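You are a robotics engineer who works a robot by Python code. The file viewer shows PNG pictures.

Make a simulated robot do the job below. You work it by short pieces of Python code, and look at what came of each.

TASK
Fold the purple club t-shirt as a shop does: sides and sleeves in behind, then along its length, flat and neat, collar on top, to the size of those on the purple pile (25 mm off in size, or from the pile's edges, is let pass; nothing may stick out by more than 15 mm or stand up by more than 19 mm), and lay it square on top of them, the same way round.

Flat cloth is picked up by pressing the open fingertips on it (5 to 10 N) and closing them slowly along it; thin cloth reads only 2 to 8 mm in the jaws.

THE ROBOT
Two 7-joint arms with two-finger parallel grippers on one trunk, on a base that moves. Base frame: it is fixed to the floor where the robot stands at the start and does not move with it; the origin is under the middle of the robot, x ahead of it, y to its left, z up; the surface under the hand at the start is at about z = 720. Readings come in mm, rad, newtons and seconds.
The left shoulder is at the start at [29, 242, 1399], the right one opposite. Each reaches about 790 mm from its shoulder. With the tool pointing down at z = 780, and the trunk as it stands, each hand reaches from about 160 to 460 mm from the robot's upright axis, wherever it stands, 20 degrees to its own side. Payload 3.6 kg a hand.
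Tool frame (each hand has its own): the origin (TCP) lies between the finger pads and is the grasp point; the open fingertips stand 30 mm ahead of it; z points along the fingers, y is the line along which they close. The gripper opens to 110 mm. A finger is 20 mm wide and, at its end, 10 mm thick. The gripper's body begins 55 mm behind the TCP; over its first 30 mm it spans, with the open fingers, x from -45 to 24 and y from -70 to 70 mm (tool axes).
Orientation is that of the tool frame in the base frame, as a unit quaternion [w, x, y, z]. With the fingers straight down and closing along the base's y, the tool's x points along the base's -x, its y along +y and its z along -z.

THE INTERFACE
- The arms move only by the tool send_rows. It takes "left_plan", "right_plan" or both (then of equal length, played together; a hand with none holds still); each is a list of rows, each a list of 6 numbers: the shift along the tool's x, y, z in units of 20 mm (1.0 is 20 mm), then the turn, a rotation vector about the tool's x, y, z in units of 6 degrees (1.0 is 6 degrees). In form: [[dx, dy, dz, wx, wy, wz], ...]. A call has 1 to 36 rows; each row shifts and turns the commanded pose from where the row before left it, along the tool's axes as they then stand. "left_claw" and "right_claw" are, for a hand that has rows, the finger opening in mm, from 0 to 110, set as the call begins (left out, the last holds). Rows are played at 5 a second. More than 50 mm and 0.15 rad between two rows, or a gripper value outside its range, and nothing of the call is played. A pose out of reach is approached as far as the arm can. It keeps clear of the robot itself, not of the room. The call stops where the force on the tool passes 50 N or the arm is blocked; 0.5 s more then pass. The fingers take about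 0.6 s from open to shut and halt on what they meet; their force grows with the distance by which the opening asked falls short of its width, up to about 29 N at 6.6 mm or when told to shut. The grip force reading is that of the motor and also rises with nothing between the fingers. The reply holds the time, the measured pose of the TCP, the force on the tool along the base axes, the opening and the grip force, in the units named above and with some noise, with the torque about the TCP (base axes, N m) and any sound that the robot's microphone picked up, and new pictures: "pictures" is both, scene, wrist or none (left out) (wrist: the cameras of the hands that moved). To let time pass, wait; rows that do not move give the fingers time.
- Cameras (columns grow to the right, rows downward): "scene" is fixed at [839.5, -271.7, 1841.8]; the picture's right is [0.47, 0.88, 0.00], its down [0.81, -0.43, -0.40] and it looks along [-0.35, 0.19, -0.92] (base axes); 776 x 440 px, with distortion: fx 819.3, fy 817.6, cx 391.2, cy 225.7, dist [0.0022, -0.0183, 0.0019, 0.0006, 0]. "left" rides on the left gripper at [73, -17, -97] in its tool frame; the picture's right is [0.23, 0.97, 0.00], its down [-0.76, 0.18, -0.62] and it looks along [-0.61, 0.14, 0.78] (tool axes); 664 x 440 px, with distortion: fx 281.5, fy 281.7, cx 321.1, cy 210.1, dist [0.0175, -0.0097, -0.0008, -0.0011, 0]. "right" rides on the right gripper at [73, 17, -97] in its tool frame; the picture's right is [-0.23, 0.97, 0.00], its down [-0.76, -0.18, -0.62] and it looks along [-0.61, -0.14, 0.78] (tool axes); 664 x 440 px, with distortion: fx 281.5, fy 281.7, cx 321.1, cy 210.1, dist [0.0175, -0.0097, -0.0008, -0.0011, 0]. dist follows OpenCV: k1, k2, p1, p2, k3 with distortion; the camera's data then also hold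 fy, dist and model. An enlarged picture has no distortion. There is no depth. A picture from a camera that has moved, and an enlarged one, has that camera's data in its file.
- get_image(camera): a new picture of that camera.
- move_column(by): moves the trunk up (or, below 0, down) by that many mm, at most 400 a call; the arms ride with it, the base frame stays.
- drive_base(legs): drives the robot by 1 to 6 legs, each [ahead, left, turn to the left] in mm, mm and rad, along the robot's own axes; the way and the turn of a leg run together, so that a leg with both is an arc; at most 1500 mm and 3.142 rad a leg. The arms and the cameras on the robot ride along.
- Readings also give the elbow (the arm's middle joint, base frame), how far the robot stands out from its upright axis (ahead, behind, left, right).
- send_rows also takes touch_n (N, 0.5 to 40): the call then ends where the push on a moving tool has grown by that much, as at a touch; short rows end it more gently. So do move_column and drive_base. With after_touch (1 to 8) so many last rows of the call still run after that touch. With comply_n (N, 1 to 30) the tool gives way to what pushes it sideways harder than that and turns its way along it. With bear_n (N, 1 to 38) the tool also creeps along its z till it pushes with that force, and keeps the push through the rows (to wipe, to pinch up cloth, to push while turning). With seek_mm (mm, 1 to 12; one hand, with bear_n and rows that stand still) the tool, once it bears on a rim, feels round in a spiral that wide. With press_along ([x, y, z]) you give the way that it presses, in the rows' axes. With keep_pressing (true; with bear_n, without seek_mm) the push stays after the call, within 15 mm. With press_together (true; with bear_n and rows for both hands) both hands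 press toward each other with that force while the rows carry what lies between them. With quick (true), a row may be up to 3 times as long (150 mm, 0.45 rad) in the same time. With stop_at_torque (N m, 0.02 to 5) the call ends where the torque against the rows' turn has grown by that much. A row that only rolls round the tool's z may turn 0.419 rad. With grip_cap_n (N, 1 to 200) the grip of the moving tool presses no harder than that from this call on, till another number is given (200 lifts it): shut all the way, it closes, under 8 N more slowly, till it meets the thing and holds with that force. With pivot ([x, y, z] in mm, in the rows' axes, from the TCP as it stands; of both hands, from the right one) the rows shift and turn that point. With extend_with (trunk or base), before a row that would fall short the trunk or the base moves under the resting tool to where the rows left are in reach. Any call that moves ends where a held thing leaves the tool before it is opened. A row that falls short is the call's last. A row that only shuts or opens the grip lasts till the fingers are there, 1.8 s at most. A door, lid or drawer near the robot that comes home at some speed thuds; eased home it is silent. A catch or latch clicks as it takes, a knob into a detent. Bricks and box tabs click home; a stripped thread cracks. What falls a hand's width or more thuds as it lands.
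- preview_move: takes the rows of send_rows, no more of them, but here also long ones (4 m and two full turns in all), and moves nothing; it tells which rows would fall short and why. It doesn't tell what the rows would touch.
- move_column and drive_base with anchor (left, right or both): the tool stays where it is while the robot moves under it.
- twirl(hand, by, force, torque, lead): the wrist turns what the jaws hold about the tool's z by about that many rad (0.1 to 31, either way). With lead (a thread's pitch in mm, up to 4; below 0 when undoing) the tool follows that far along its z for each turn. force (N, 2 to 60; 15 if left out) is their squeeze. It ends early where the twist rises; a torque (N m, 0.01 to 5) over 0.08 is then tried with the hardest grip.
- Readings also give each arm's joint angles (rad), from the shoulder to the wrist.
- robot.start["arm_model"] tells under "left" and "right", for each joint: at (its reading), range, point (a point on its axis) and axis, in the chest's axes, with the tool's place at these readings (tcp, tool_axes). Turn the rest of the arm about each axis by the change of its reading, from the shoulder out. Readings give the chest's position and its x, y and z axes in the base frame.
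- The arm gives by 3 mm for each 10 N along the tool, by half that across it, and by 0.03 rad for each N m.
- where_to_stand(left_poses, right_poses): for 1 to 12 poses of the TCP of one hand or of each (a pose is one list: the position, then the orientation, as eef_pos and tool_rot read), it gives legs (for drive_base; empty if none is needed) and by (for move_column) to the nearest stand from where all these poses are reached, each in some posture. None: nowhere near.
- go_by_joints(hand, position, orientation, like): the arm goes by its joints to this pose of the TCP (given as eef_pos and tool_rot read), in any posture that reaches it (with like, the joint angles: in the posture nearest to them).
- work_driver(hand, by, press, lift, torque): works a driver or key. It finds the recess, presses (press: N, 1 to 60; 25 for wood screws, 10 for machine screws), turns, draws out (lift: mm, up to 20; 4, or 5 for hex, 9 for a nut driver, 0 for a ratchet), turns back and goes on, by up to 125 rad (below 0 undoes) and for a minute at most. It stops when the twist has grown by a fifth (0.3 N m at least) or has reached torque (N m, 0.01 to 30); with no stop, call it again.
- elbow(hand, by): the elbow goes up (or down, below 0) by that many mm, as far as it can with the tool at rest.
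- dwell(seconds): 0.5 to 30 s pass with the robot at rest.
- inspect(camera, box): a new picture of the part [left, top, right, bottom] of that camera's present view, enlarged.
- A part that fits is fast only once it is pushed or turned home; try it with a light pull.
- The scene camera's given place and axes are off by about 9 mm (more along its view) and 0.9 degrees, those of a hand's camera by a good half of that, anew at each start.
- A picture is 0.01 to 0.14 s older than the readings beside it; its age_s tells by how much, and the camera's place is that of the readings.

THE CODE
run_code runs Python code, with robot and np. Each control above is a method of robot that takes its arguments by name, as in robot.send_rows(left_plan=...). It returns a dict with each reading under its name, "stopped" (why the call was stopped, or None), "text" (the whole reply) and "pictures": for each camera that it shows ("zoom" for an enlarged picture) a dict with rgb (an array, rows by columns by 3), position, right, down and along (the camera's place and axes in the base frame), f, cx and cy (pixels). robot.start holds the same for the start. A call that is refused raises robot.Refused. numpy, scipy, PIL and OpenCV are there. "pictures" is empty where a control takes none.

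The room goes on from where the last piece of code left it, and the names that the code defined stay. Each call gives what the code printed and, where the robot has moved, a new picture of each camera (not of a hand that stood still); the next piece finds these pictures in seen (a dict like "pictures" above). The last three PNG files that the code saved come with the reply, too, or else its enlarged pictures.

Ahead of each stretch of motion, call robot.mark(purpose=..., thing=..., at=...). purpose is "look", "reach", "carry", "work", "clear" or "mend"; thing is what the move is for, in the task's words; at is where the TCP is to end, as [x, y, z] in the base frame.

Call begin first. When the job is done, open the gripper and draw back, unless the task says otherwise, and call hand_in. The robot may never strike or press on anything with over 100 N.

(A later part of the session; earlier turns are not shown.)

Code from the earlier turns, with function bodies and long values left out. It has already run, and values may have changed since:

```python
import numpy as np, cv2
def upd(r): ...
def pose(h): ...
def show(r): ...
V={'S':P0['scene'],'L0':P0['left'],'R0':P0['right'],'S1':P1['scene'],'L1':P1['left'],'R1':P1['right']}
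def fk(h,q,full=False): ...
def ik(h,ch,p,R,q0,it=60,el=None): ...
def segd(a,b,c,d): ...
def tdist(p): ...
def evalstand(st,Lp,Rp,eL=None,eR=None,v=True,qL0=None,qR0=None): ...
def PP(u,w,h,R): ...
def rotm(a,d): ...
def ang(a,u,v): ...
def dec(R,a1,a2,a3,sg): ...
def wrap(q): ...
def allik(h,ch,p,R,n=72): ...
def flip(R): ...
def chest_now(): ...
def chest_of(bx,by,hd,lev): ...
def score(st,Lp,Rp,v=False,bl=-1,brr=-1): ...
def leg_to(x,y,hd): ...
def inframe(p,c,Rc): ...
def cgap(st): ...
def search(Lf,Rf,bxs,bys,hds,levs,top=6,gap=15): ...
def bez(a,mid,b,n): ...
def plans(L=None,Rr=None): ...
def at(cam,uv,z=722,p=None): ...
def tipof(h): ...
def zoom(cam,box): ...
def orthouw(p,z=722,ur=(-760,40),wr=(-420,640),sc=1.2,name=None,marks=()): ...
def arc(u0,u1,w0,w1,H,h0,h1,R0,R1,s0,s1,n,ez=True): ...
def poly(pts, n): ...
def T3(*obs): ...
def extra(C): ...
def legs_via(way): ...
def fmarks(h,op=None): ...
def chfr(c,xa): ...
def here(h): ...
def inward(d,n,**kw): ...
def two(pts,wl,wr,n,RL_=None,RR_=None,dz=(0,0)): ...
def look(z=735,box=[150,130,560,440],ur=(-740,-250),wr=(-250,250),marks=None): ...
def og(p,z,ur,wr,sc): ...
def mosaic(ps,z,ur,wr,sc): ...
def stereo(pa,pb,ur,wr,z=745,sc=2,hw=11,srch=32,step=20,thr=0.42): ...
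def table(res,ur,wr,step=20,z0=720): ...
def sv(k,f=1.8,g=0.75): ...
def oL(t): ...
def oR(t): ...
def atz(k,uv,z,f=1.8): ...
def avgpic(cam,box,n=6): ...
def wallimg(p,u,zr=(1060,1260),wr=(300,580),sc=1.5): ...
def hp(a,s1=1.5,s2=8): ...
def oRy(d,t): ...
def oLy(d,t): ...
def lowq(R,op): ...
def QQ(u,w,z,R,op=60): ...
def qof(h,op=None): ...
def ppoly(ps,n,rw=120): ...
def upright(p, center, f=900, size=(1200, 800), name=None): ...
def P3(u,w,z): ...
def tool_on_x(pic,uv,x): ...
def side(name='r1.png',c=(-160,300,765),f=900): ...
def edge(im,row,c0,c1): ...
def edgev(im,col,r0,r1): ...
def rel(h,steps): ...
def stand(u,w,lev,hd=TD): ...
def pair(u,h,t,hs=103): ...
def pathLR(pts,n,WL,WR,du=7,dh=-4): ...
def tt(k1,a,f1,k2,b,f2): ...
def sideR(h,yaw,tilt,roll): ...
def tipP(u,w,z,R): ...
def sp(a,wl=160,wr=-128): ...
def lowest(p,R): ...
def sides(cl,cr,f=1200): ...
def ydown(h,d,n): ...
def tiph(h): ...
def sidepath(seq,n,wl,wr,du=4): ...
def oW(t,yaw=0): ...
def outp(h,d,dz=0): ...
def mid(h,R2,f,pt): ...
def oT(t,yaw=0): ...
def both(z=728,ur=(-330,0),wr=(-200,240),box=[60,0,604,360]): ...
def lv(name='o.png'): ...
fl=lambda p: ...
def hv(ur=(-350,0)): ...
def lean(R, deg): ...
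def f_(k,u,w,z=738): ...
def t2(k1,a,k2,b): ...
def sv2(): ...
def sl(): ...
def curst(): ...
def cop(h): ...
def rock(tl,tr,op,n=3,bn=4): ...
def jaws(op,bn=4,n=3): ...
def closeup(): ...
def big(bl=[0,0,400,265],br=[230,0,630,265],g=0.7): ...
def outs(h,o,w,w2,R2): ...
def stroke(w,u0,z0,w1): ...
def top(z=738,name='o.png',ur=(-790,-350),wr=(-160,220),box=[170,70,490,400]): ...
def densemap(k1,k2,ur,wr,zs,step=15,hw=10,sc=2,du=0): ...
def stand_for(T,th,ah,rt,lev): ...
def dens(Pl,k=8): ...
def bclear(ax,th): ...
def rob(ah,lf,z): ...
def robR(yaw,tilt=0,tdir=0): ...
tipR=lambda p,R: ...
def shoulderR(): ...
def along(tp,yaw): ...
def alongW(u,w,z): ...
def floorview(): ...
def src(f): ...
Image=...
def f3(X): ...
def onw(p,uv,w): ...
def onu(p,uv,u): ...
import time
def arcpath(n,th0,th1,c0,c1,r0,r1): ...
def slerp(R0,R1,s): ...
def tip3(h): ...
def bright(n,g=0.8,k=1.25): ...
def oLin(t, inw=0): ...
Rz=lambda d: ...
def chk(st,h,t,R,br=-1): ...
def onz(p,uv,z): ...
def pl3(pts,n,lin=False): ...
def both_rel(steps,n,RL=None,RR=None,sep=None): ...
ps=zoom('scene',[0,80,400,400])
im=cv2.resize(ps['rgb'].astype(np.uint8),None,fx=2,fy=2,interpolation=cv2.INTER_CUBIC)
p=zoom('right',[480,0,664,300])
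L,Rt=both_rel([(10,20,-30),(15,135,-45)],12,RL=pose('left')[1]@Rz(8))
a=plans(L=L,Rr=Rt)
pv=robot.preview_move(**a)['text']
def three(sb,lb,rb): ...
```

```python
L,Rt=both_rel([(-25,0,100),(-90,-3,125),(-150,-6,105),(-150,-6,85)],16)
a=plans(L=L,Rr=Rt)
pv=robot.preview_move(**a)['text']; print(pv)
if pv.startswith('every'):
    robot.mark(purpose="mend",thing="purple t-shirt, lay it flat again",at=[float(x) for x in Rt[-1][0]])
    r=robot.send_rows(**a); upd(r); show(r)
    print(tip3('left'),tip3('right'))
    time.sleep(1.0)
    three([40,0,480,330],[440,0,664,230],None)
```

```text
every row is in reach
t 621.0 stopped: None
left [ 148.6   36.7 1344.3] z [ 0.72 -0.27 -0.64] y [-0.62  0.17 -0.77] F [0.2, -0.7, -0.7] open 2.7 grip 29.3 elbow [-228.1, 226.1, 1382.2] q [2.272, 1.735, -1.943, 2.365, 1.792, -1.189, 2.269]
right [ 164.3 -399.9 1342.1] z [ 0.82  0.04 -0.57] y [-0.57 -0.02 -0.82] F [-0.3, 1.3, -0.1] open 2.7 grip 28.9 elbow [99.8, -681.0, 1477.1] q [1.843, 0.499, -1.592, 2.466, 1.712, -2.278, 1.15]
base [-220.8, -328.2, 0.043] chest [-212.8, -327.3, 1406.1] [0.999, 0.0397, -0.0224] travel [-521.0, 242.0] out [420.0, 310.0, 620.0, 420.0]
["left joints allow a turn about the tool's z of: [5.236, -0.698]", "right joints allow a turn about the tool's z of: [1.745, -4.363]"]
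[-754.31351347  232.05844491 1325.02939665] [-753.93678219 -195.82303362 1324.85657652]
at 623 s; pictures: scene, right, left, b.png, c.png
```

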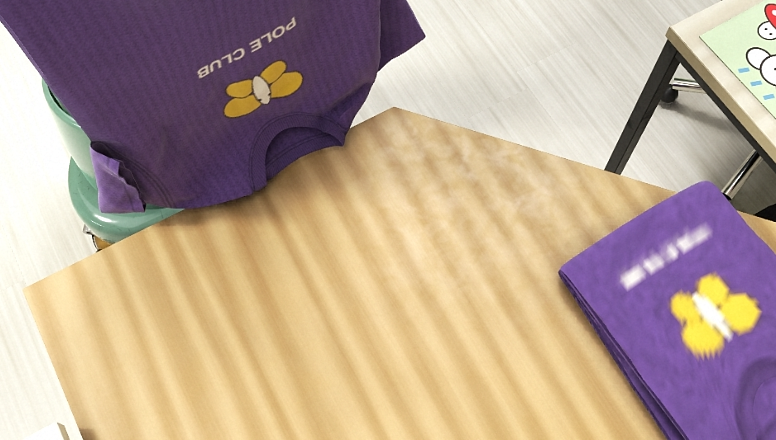

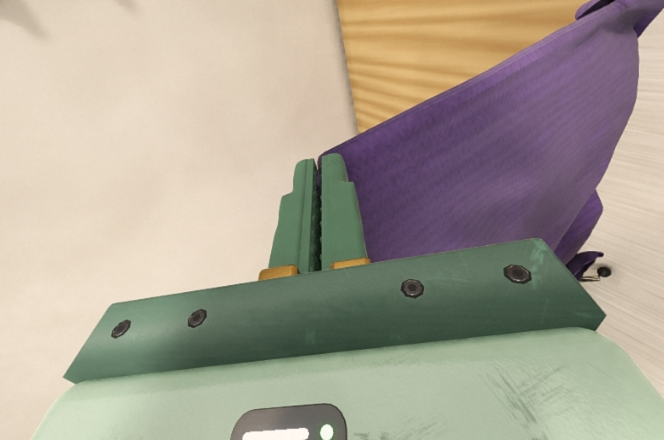

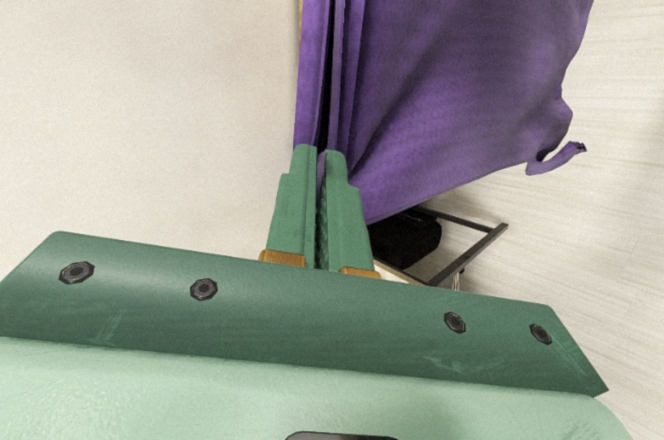

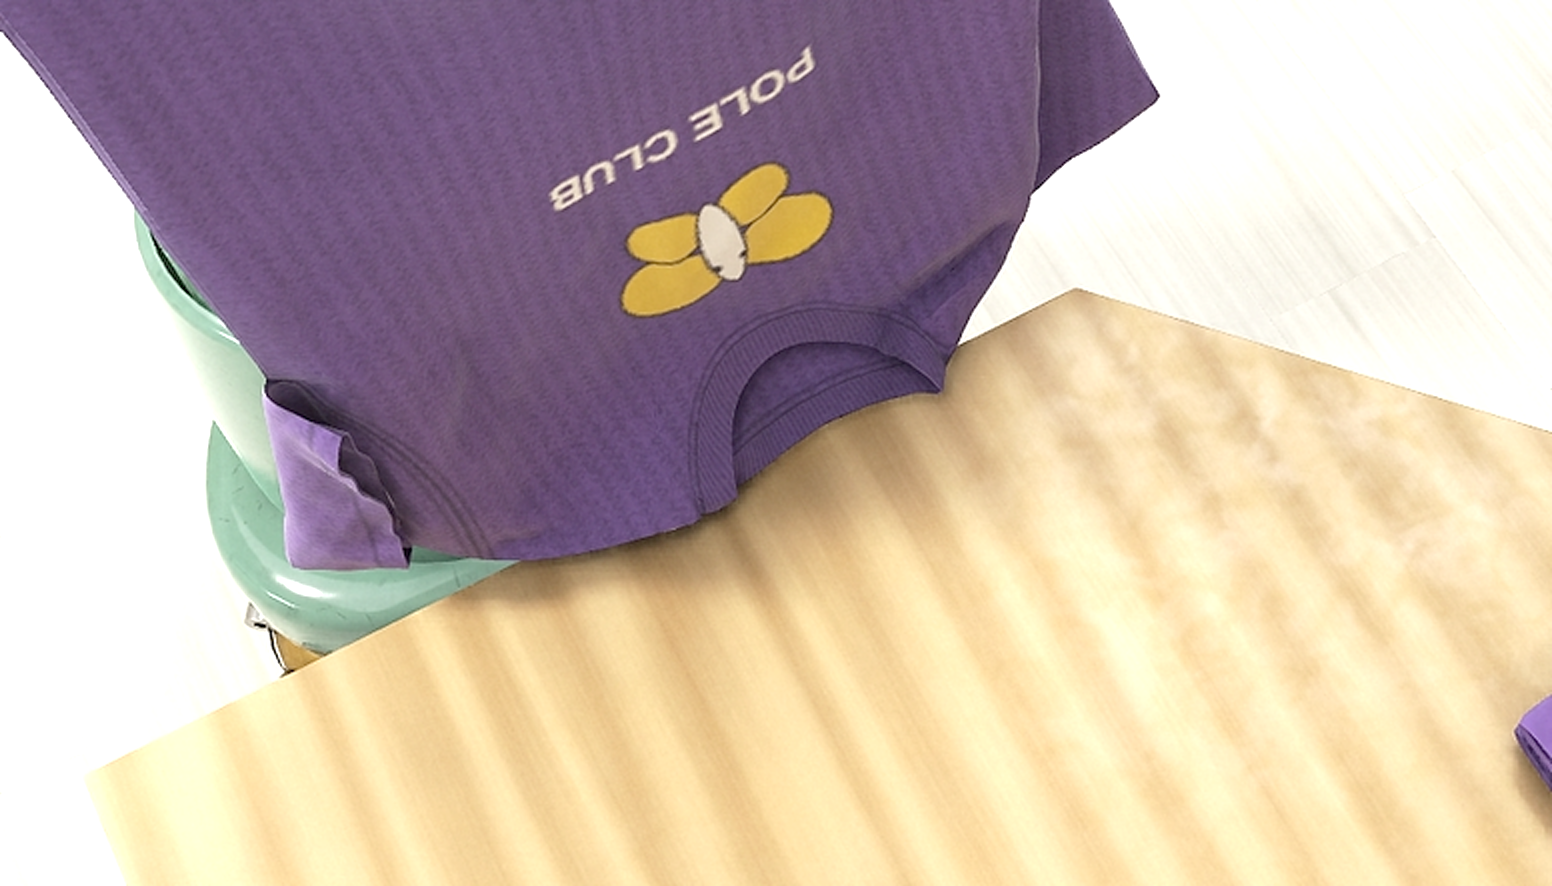

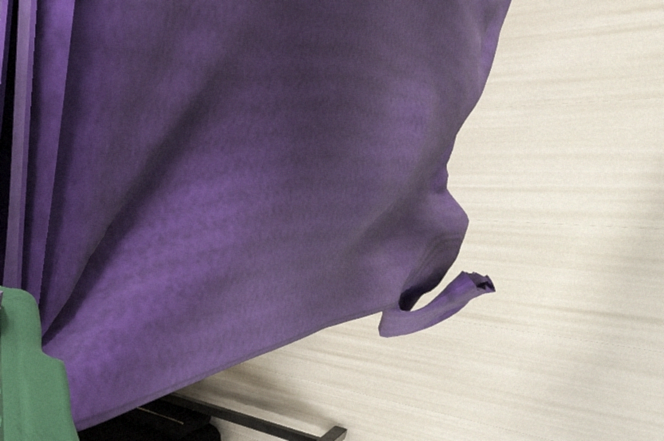

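```python
robot.mark(purpose="mend",thing="purple t-shirt, lay it flat again",at=[float(x) for x in P3(-824,-196,1342)])
r=robot.drive_base(legs=[[-70,0,0]]); upd(r); show(r)
print(tip3('left'),tip3('right'))
time.sleep(1.0)
three([40,0,480,330],[440,0,664,230],None)
```

```text
t 623.6 stopped: None
left [  83.8   34.3 1342.6] z [ 0.72 -0.27 -0.64] y [-0.63  0.16 -0.76] F [1.1, -0.7, -0.6] open 2.7 grip 29.0 elbow [-297.9, 223.9, 1382.1] q [2.272, 1.735, -1.944, 2.365, 1.794, -1.189, 2.269]
right [  99.8 -401.8 1340.5] z [ 0.81  0.04 -0.58] y [-0.58 -0.02 -0.82] F [0.1, 1.1, -0.9] open 2.7 grip 29.3 elbow [31.2, -682.9, 1477.1] q [1.843, 0.499, -1.592, 2.466, 1.712, -2.276, 1.148]
base [-292.4, -331.0, 0.044] chest [-277.4, -329.9, 1406.0] [0.9988, 0.0412, -0.0265] travel [-519.0, 244.0] out [420.0, 320.0, 620.0, 420.0]
[-819.22955391  232.40649381 1323.26092109] [-818.53467631 -194.94335608 1323.14950375]
at 628 s; pictures: scene, right, left, b.png, c.png
```

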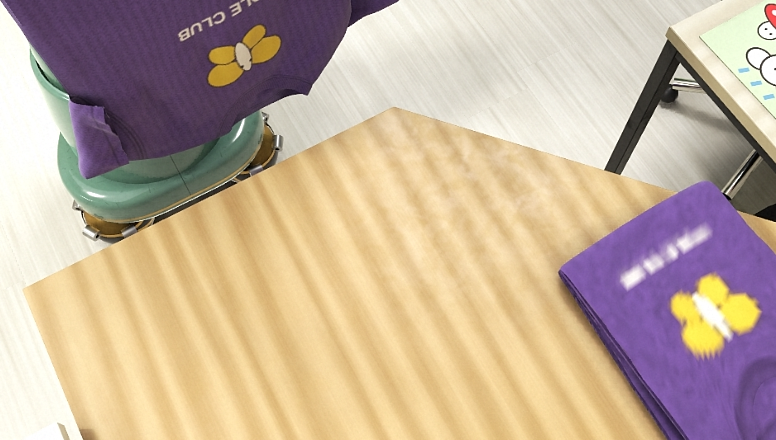

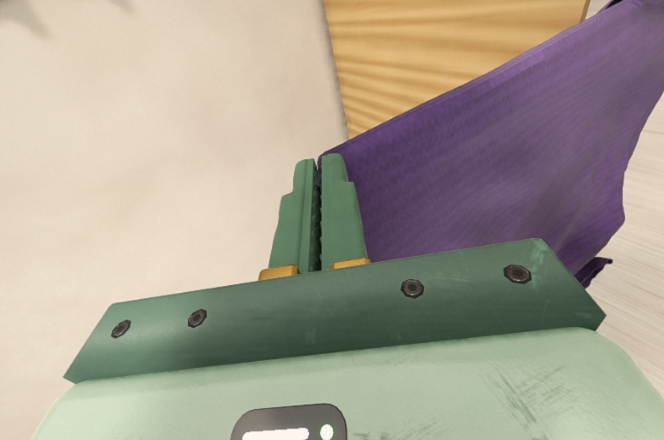

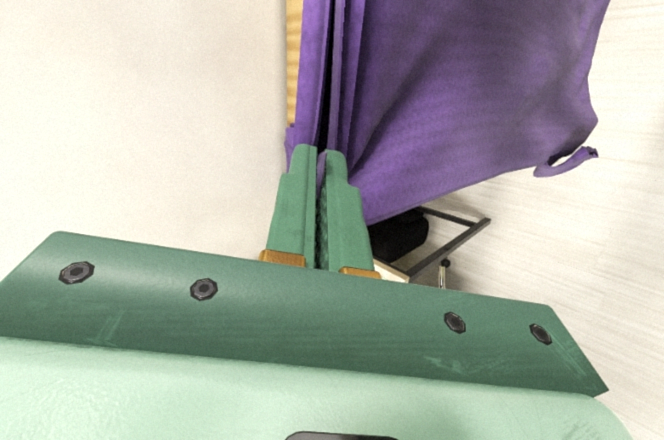

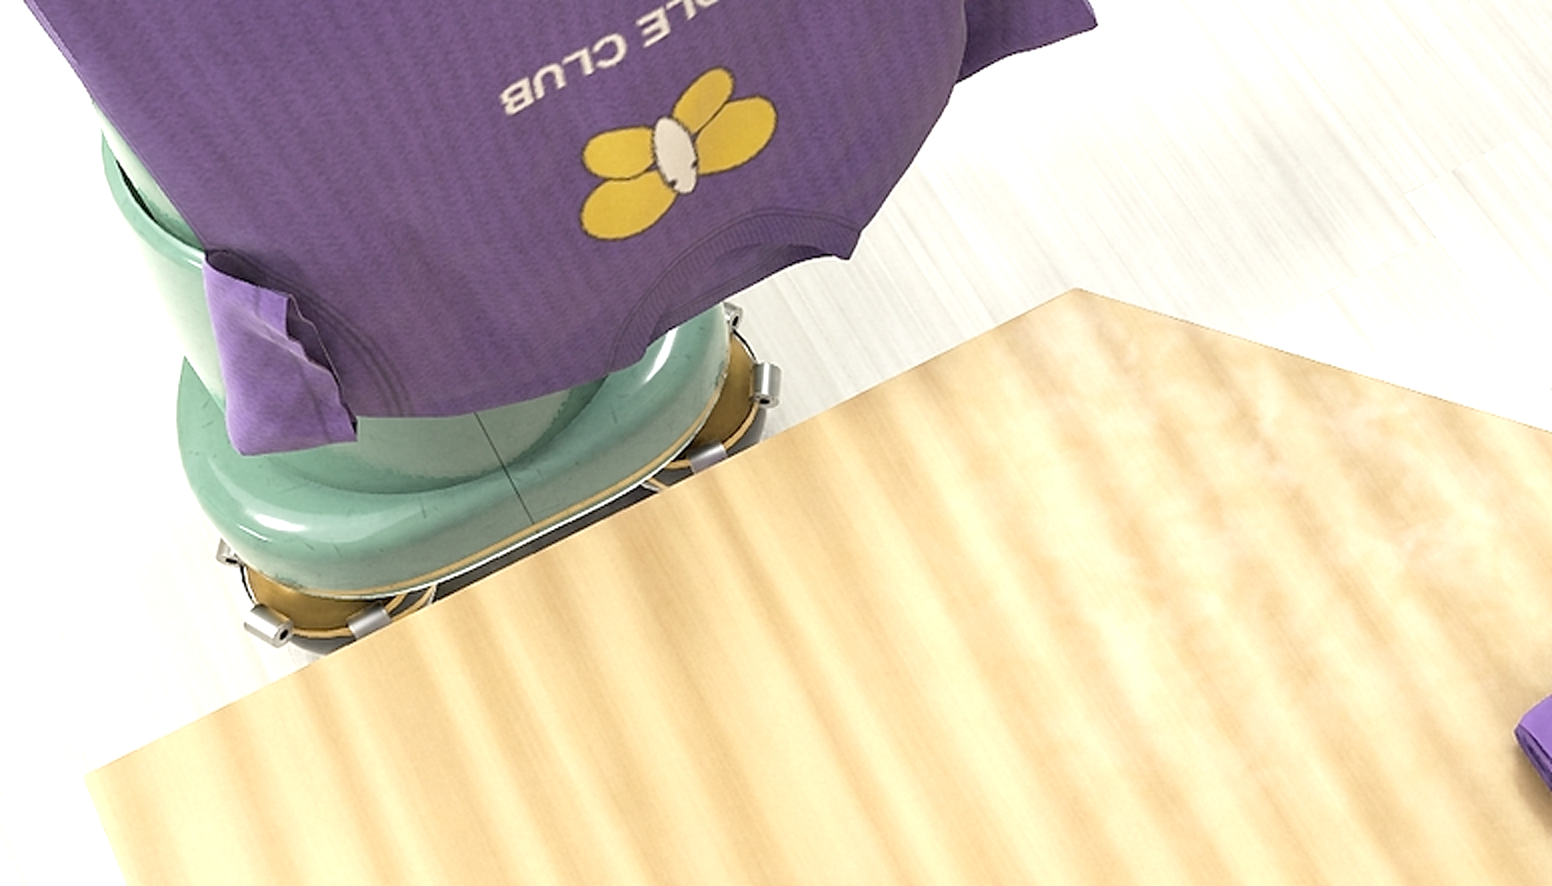

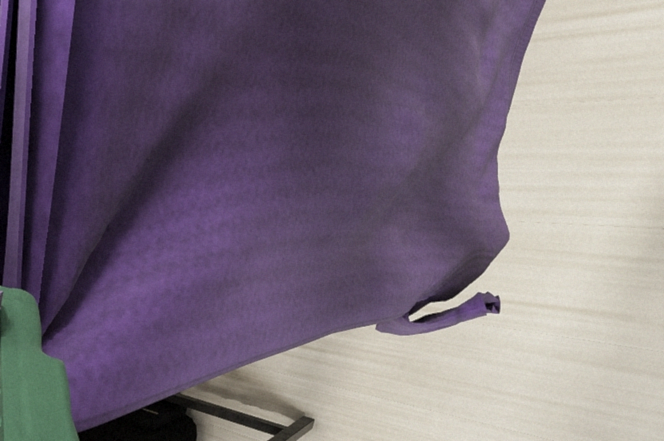

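```python
robot.mark(purpose="mend",thing="purple t-shirt, lay it flat again",at=[float(x) for x in P3(-500,-196,1230)])
r=robot.drive_base(legs=[[180,0,0]]); upd(r); show(r)
print(tip3('left'),tip3('right'))
tl=tip3('left')
L,Rt=both_rel([(-560-tl[0],0,1285-tl[2]),(-470-tl[0],0,1200-tl[2])],10)
a=plans(L=L,Rr=Rt)
pv=robot.preview_move(**a)['text']; print(pv)
if pv.startswith('every') and r['stopped'] is None:
    r=robot.send_rows(**a); upd(r); show(r)
    print(tip3('left'),tip3('right'))
    three([40,0,520,400],[440,0,664,230],None)
```

```text
t 631.5 stopped: None
left [ 254.4   41.8 1344.7] z [ 0.72 -0.27 -0.64] y [-0.62  0.17 -0.77] F [0.1, -0.5, -0.9] open 2.7 grip 28.5 elbow [-120.9, 231.1, 1382.2] q [2.272, 1.735, -1.943, 2.365, 1.792, -1.189, 2.269]
right [ 270.7 -394.3 1342. ] z [ 0.82  0.04 -0.57] y [-0.57 -0.02 -0.82] F [-0.7, 1.1, -0.5] open 2.7 grip 29.3 elbow [208.1, -675.0, 1476.1] q [1.843, 0.497, -1.593, 2.466, 1.709, -2.278, 1.15]
base [-114.1, -322.1, 0.04] chest [-106.6, -322.4, 1406.1] [0.9989, 0.0415, -0.0213] travel [-519.0, 244.0] out [410.0, 300.0, 620.0, 420.0]
[-648.34265053  232.64954754 1325.47549871] [-647.37173221 -194.66466494 1324.79012627]
every row is in reach
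t 634.9 stopped: None
left [ 434.    48.7 1218.4] z [ 0.72 -0.26 -0.64] y [-0.62  0.17 -0.77] F [0.2, -0.6, -0.4] open 2.7 grip 29.3 elbow [40.9, 200.0, 1432.1] q [1.874, 1.15, -2.145, 1.719, 1.482, -0.445, 2.08]
right [ 450.2 -386.7 1215.2] z [ 0.82  0.04 -0.57] y [-0.57 -0.02 -0.82] F [-0.5, 1.0, -0.3] open 2.7 grip 28.4 elbow [214.1, -671.1, 1354.2] q [1.421, 0.482, -1.62, 1.82, 0.899, -1.595, 0.422]
base [-114.3, -322.1, 0.04] chest [-105.0, -322.7, 1405.8] [0.9989, 0.0414, -0.0227] travel [-519.0, 244.0] out [590.0, 300.0, 590.0, 420.0]
["left joints allow a turn about the tool's z of: [5.061, -0.873]", "right joints allow a turn about the tool's z of: [3.665, -4.014]"]
[-468.60939242  231.91341068 1199.15626283] [-467.66825959 -194.85776963 1198.05033659]
at 636 s; pictures: scene, right, left, b.png, c.png
```

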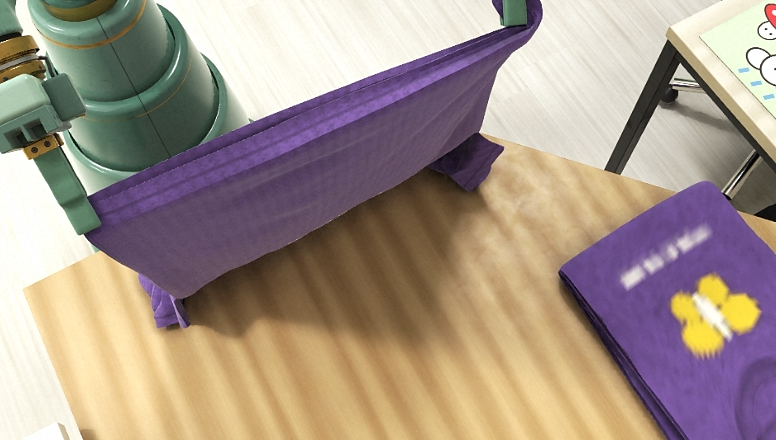

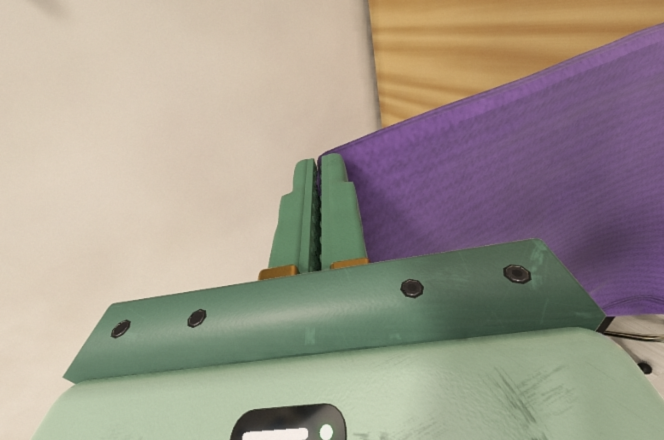

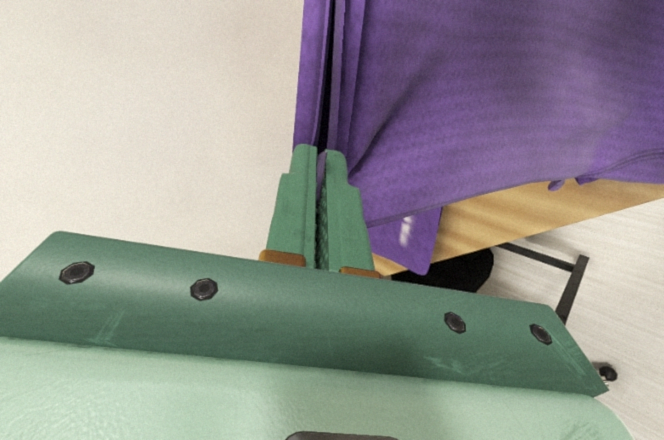

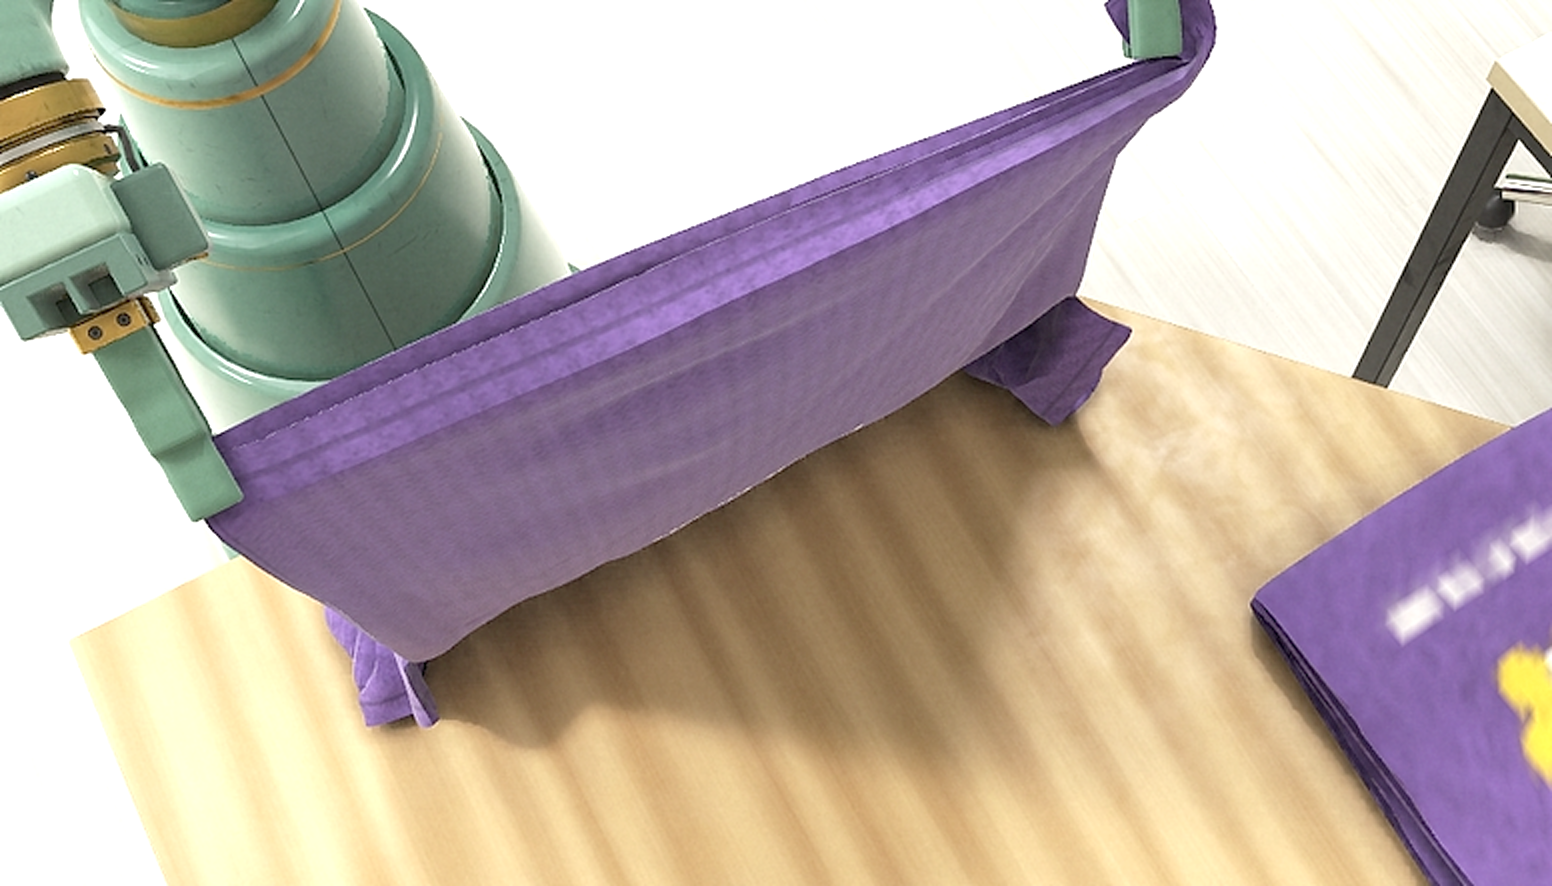

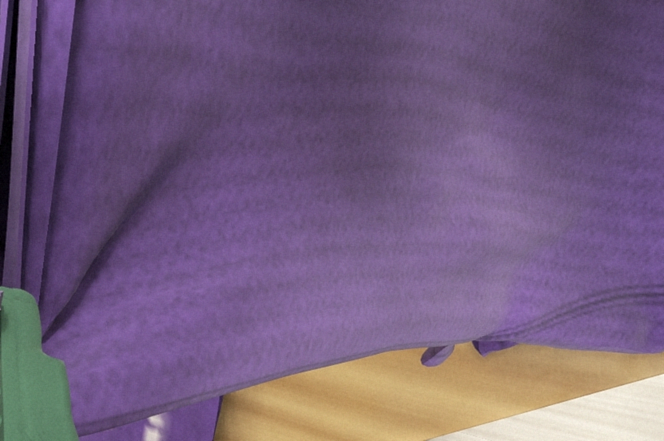

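```python
b=stand(-938,25,7)
lg=legs_via([(b[0],b[1],2.45)]); print(lg)
robot.mark(purpose="mend",thing="purple t-shirt, lay it flat again",at=[float(x) for x in P3(-350,-196,1055)])
r=robot.drive_base(legs=lg,anchor='both'); upd(r); show(r)
print(tip3('left'),tip3('right'))
tl=tip3('left')
L,Rt=both_rel([(-330-tl[0],0,1040-tl[2])],8,RR=oR(50))
a=plans(L=L,Rr=Rt)
pv=robot.preview_move(**a)['text']; print(pv)
if pv.startswith('every') and r['stopped'] is None:
    r=robot.send_rows(**a); upd(r); show(r)
    print(tip3('left'),tip3('right'))
```

```text
chest gaps [189, 178, 166, 155, 143, 132, 120, 109, 98, 86]
[[115.32420471689396, 131.42171733373388, 0.002760566673861077]]
t 640.9 stopped: None
left [ 434.5   50.  1218.7] z [ 0.72 -0.26 -0.64] y [-0.62  0.16 -0.77] F [0.3, -0.6, -0.4] open 2.7 grip 29.7 elbow [145.9, 341.0, 1396.0] q [1.583, 1.182, -1.806, 2.321, 0.881, -0.993, 3.026]
right [ 449.6 -386.  1215.6] z [ 0.82  0.04 -0.57] y [-0.57 -0.02 -0.82] F [-0.4, 1.3, -0.2] open 2.7 grip 28.7 elbow [223.9, -670.9, 1363.0] q [1.381, 1.037, -1.667, 2.396, 0.803, -1.614, 0.466]
base [-2.3, -185.5, 0.042] chest [4.5, -184.5, 1404.9] [0.9989, 0.0421, -0.0228] travel [-518.0, 245.0] out [480.0, 290.0, 590.0, 560.0]
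[-468.02204047  233.18373434 1199.49519331] [-468.25023059 -194.18873316 1198.4323332 ]
every row is in reach
t 644.0 stopped: None
left [ 572.2   55.9 1058.6] z [ 0.72 -0.26 -0.64] y [-0.62  0.16 -0.77] F [0.3, -0.5, -0.6] open 2.7 grip 29.7 elbow [215.1, 264.0, 1282.1] q [1.052, 0.777, -1.491, 1.497, 0.709, -0.572, 2.599]
right [ 588.8 -379.2 1058.2] z [ 0.77  0.03 -0.64] y [-0.64 -0.03 -0.77] F [-0.6, 0.8, 0.0] open 2.7 grip 28.8 elbow [279.9, -591.1, 1304.0] q [1.215, 0.686, -1.751, 1.559, 0.534, -0.997, 0.227]
base [-2.3, -185.6, 0.042] chest [4.4, -184.6, 1405.0] [0.9989, 0.0421, -0.0227] travel [-518.0, 245.0] out [620.0, 290.0, 510.0, 490.0]
["left joints allow a turn about the tool's z of: [6.283, -1.745]", "right joints allow a turn about the tool's z of: [4.363, -3.84]"]
[-330.22908932  233.22167443 1039.34463938] [-330.49221079 -193.3673871  1038.93485534]
at 644 s; pictures: scene, right, left
```

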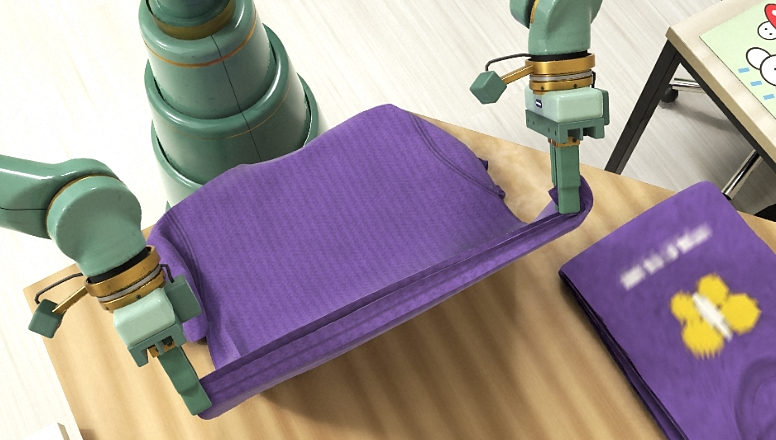

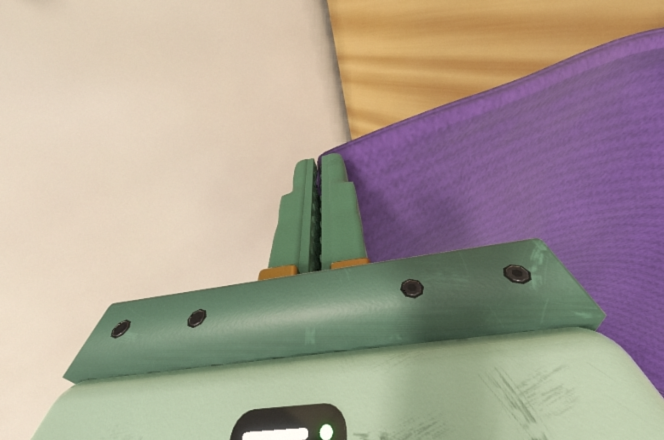

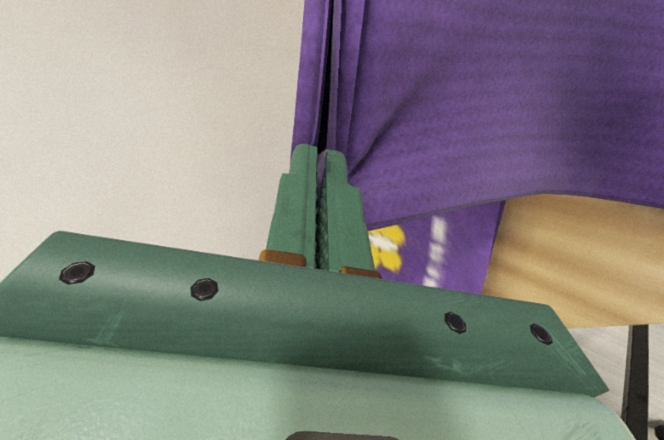

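```python
print(cgap(stand(-938,25,-369)))
r=robot.move_column(by=-374,anchor='both'); upd(r); show(r)
print(tip3('left'),tip3('right'))
tl=tip3('left')
for ue,tl_,inw,rz in [(-50,45,12,15),(-60,45,12,15),(-60,42,12,0),(-70,42,15,15)]:
    RLe=oLin(tl_,inw)@Rz(rz)
    L,Rt=both_rel([(-200-tl[0],-3,900-tl[2]),(ue-45-tl[0],-8,790-tl[2]),(ue-tl[0],-10,748-tl[2])],14,RR=oR(tl_),RL=RLe)
    a=plans(L=L,Rr=Rt)
    print(ue,robot.preview_move(**a)['text'],lowest(*L[-1]),lowest(*Rt[-1]))
```

```text
59.67617320883883
t 651.0 stopped: None
left [ 573.2   55.7 1058.8] z [ 0.72 -0.26 -0.64] y [-0.62  0.16 -0.77] F [0.2, -0.5, -0.7] open 2.7 grip 29.1 elbow [284.9, 325.0, 1067.0] q [2.091, 1.044, -1.246, 2.077, 1.785, -1.499, 2.766]
right [ 589.2 -379.2 1058.5] z [ 0.77  0.04 -0.64] y [-0.64 -0.03 -0.77] F [-0.1, 1.0, -0.3] open 2.7 grip 29.2 elbow [344.0, -645.9, 1099.0] q [2.25, 0.934, -1.421, 2.129, 1.731, -1.806, 0.182]
base [-2.4, -185.6, 0.042] chest [111.9, -180.2, 1029.6] [0.9459, 0.0399, -0.3221] travel [-144.0, 619.0] out [620.0, 290.0, 570.0, 540.0]
[-329.23855292  232.97910971 1039.54463938] [-330.02962948 -193.24998162 1039.310707  ]
-50 left hand would fall short: row 14 (row 14: the arm is stretched; short by 9.0 mm and 0.0 rad; the last pose is in reach with the trunk moved by -100.0 mm; with extend_with the robot looks for a place from which the rows are in reach)
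right hand would fall short: row 14 (row 14: the arm is stretched; short by 7.0 mm and 0.0 rad; the last pose is in reach with the trunk moved by -100.0 mm; with extend_with the robot looks for a place from which the rows are in reach) [[-150.0, 287.0, 755.0], [-162.0, 220.0, 757.0]] [[-160.0, -158.0, 758.0], [-160.0, -227.0, 758.0]]
-60 every row is in reach [[-160.0, 287.0, 755.0], [-172.0, 220.0, 757.0]] [[-170.0, -158.0, 758.0], [-170.0, -227.0, 758.0]]
-60 left hand would fall short: row 14 (row 14: the arm is stretched; short by 5.0 mm and 0.0 rad; the last pose is in reach with the trunk moved by -100.0 mm; with extend_with the robot looks for a place from which the rows are in reach)
right hand would fall short: row 14 (row 14: the arm is stretched; short by 3.0 mm and 0.0 rad; the last pose is in reach with the trunk moved by -100.0 mm; with extend_with the robot looks for a place from which the rows are in reach) [[-169.0, 270.0, 755.0], [-169.0, 203.0, 769.0]] [[-170.0, -158.0, 764.0], [-170.0, -227.0, 764.0]]
-70 every row is in reach [[-168.0, 289.0, 757.0], [-182.0, 222.0, 763.0]] [[-180.0, -158.0, 764.0], [-180.0, -227.0, 764.0]]
at 652 s; pictures: scene
```

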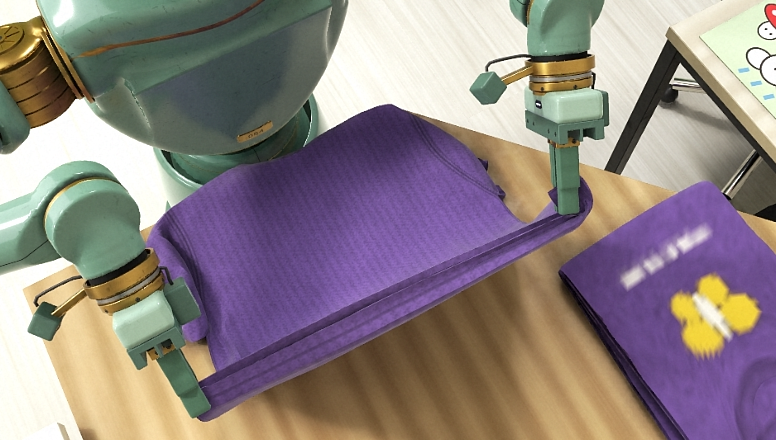

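```python
ue=-62
RLe=oLin(45,5)@Rz(10)
L,Rt=both_rel([(-200-tl[0],-6,900-tl[2]),(ue-55-tl[0],-15,790-tl[2]),(ue-tl[0],-19,744-tl[2])],16,RR=oR(45),RL=RLe)
a=plans(L=L,Rr=Rt)
pv=robot.preview_move(**a)['text'];print(pv,lowest(*L[-1]),lowest(*Rt[-1]))
if pv.startswith('every'):
    robot.mark(purpose="mend",thing="purple t-shirt, lay it flat again",at=[float(x) for x in Rt[-1][0]])
    r=robot.send_rows(**a); upd(r); show(r)
    print(tip3('left'),tip3('right'))
```

```text
every row is in reach [[-174.0, 203.0, 753.0], [-165.0, 272.0, 756.0]] [[-172.0, -167.0, 754.0], [-172.0, -236.0, 754.0]]
t 655.4 stopped: None
left [841.6  40.9 764.3] z [ 0.71 -0.04 -0.7 ] y [-0.7   0.08 -0.71] F [0.0, -0.4, -0.1] open 2.7 grip 28.9 elbow [423.1, 81.1, 951.9] q [1.637, 0.112, -1.323, 0.379, 1.267, -0.737, 1.993]
right [ 858.3 -388.2  763.7] z [ 0.71  0.03 -0.71] y [-0.71 -0.03 -0.71] F [-0.7, 1.1, 0.0] open 2.7 grip 29.0 elbow [444.0, -444.8, 954.0] q [1.653, 0.209, -1.435, 0.45, 1.295, -0.747, -0.974]
base [-2.3, -185.6, 0.042] chest [111.2, -180.1, 1031.4] [0.9466, 0.0398, -0.3199] travel [-144.0, 619.0] out [890.0, 290.0, 320.0, 340.0]
["left joints allow a turn about the tool's z of: [5.061, -1.222]", "right joints allow a turn about the tool's z of: [4.014, -2.094]"]
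[-61.68839979 213.52202967 743.24405615] [ -63.40748986 -213.97769144  742.48645366]
at 656 s; pictures: scene, right, left
```

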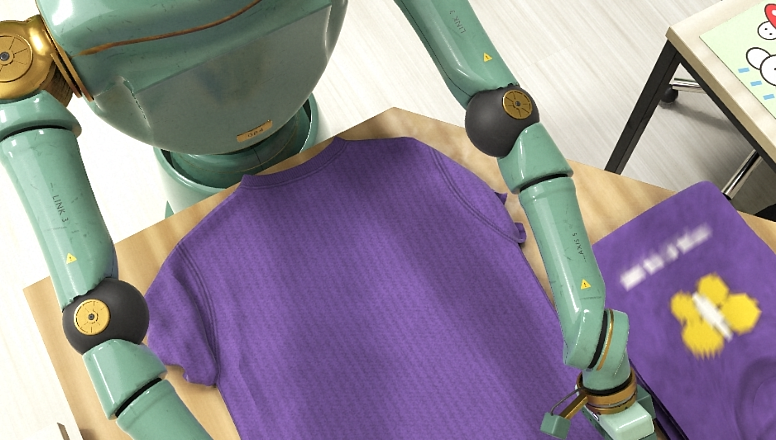

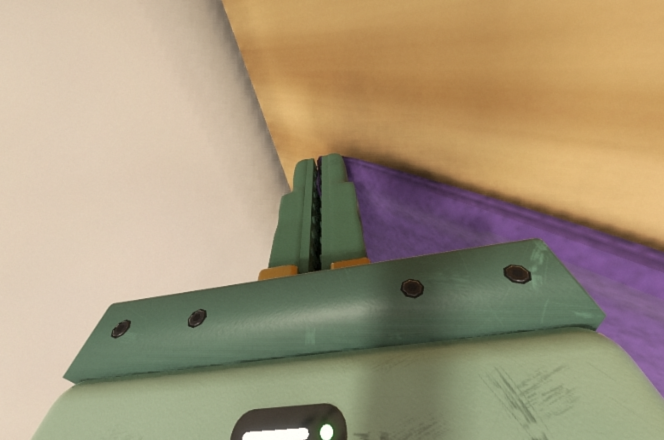

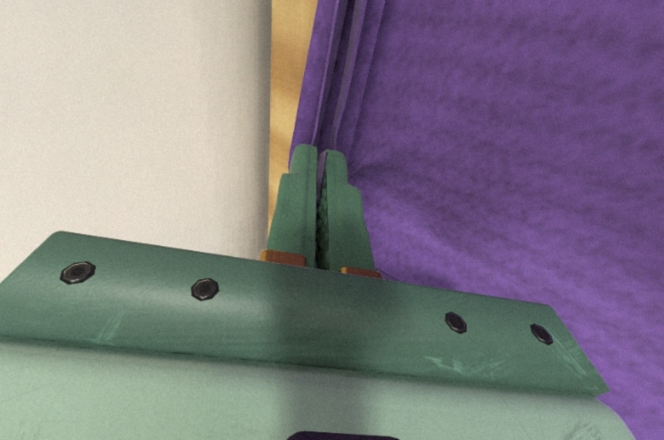

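```python
L,Rt=both_rel([(6,0,22),(8,0,55),(-40,0,110),(-150,0,170)],12)
a=plans(L=[pose('left')]*2+L,Rr=[pose('right')]*2+Rt)
pv=robot.preview_move(**a)['text'];print(pv)
if pv.startswith('every'):
    robot.mark(purpose="clear",thing="purple t-shirt",at=[float(x) for x in Rt[-1][0]])
    r=robot.send_rows(**a,left_claw=28,right_claw=28); upd(r); show(r)
    print(tip3('left'),tip3('right'))
print(oW(45).round(2), oW(45,180).round(2))
```

```text
every row is in reach
t 659.0 stopped: None
left [692.1  34.  934.8] z [ 0.71 -0.03 -0.71] y [-0.7   0.08 -0.71] F [0.2, 0.4, -0.3] open 27.7 grip 0.1 elbow [368.0, 254.0, 1020.9] q [1.866, 0.709, -1.386, 1.702, 1.368, -1.48, 2.906]
right [ 708.4 -395.4  935.2] z [ 0.71  0.03 -0.7 ] y [-0.7  -0.03 -0.71] F [-0.4, 0.1, 0.0] open 27.7 grip 0.1 elbow [383.9, -617.0, 1033.1] q [1.922, 0.812, -1.461, 1.721, 1.382, -1.445, -0.168]
base [-2.3, -185.6, 0.042] chest [111.5, -180.1, 1030.0] [0.9461, 0.0399, -0.3214] travel [-144.0, 619.0] out [740.0, 290.0, 490.0, 520.0]
["left joints allow a turn about the tool's z of: [5.934, 0.0]", "right joints allow a turn about the tool's z of: [3.142, -2.793]"]
[-211.42765488  213.16156889  913.649438  ] [-213.41043136 -214.66987223  914.05425318]
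[[-0.71 -0.04  0.71]
 [-0.03  1.    0.03]
 [-0.71 -0.   -0.71]] [[ 0.71  0.04 -0.71]
 [ 0.03 -1.   -0.03]
 [-0.71 -0.   -0.71]]
at 659 s; pictures: scene, right, left
```

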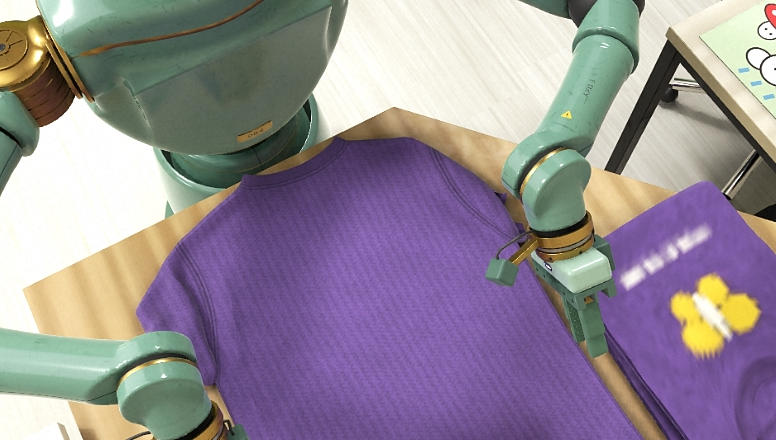

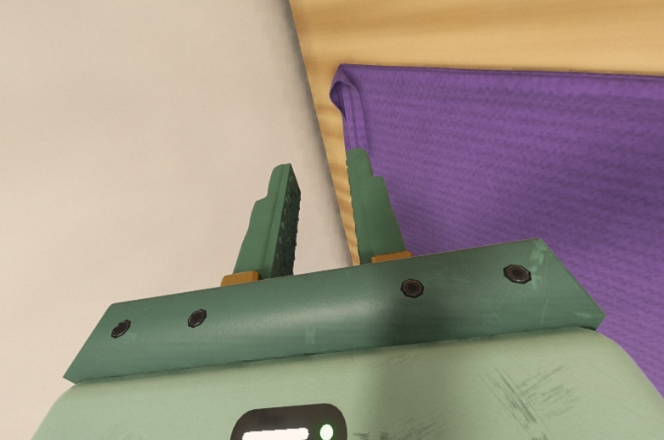

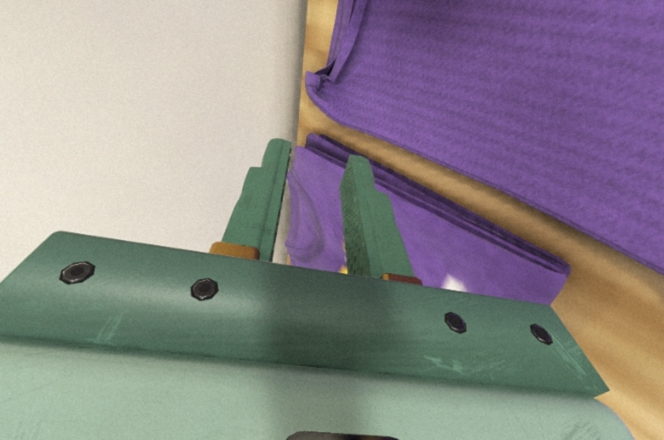

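```python
pl=avgpic('left',[260,0,480,150],4); V['l0']=pl
pr=avgpic('right',[280,30,500,200],4); V['r0']=pr
a_=cv2.resize(pl['rgb'].astype(np.uint8),None,fx=1.5,fy=1.5,interpolation=cv2.INTER_CUBIC); Image.fromarray(a_).save('a.png'); bright('a.png',0.8,1.15)
a_=cv2.resize(pr['rgb'].astype(np.uint8),None,fx=1.5,fy=1.5,interpolation=cv2.INTER_CUBIC); Image.fromarray(a_).save('b.png'); bright('b.png',0.8,1.15)
ps=avgpic('scene',[60,60,700,440],3); V['s']=ps
orthouw(ps,z=724,ur=(-780,0),wr=(-420,460),sc=1.2,name='c.png')
```

```text
Traceback (most recent call last):
  File "code284", line 6, in <module>
    orthouw(ps,z=724,ur=(-780,0),wr=(-420,460),sc=1.2,name='c.png')
    ~~~~~~~^^^^^^^^^^^^^^^^^^^^^^^^^^^^^^^^^^^^^^^^^^^^^^^^^^^^^^^^
  File "code34", line 10, in orthouw
    I=Image.fromarray(im); D=ImageDraw.Draw(I,'RGBA')
TypeError: Cannot handle this data type: (1, 1, 3), <f4
at 659 s; pictures: a.png, b.png
```

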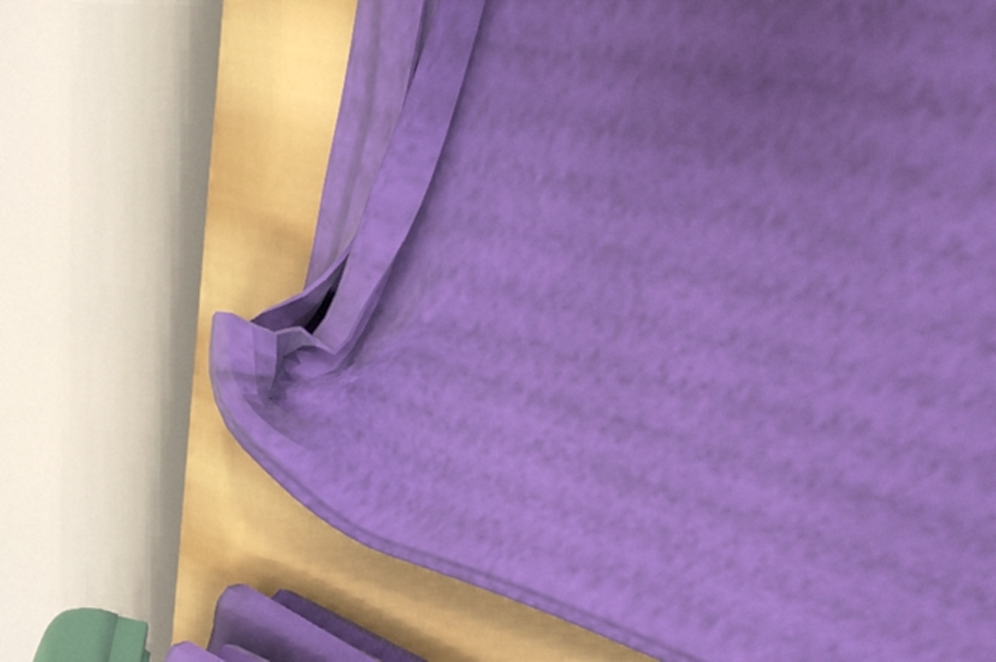

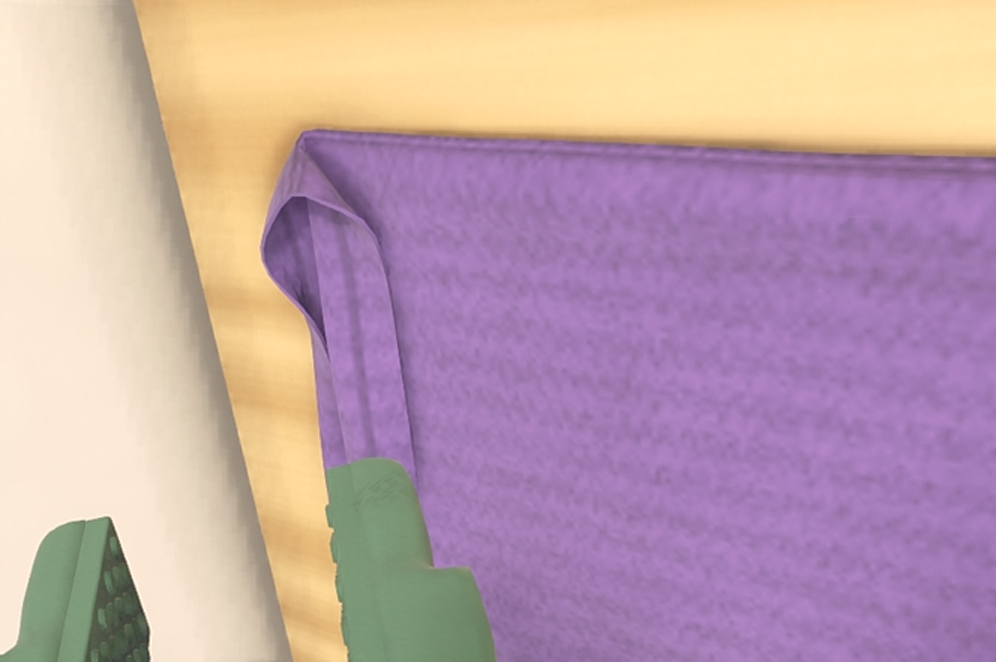

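```python
def u8(p):
    q=dict(p); q['rgb']=np.clip(p['rgb'],0,255).astype(np.uint8); return q
orthouw(u8(V['s']),z=724,ur=(-780,-100),wr=(-420,460),sc=1.2,name='c.png')
pl=robot.get_image(camera='left')['pictures']['left']; pr=robot.get_image(camera='right')['pictures']['right']
pl=avgpic('left',[240,0,664,280],4); pr=avgpic('right',[240,0,664,280],4); V['l1']=pl; V['r1']=pr
orthouw(u8(pl),z=724,ur=(-330,30),wr=(-20,340),sc=2.4,name='a.png')
orthouw(u8(pr),z=724,ur=(-330,30),wr=(-300,60),sc=2.4,name='b.png')
```

```text
at 659 s; pictures: c.png, a.png, b.png
```

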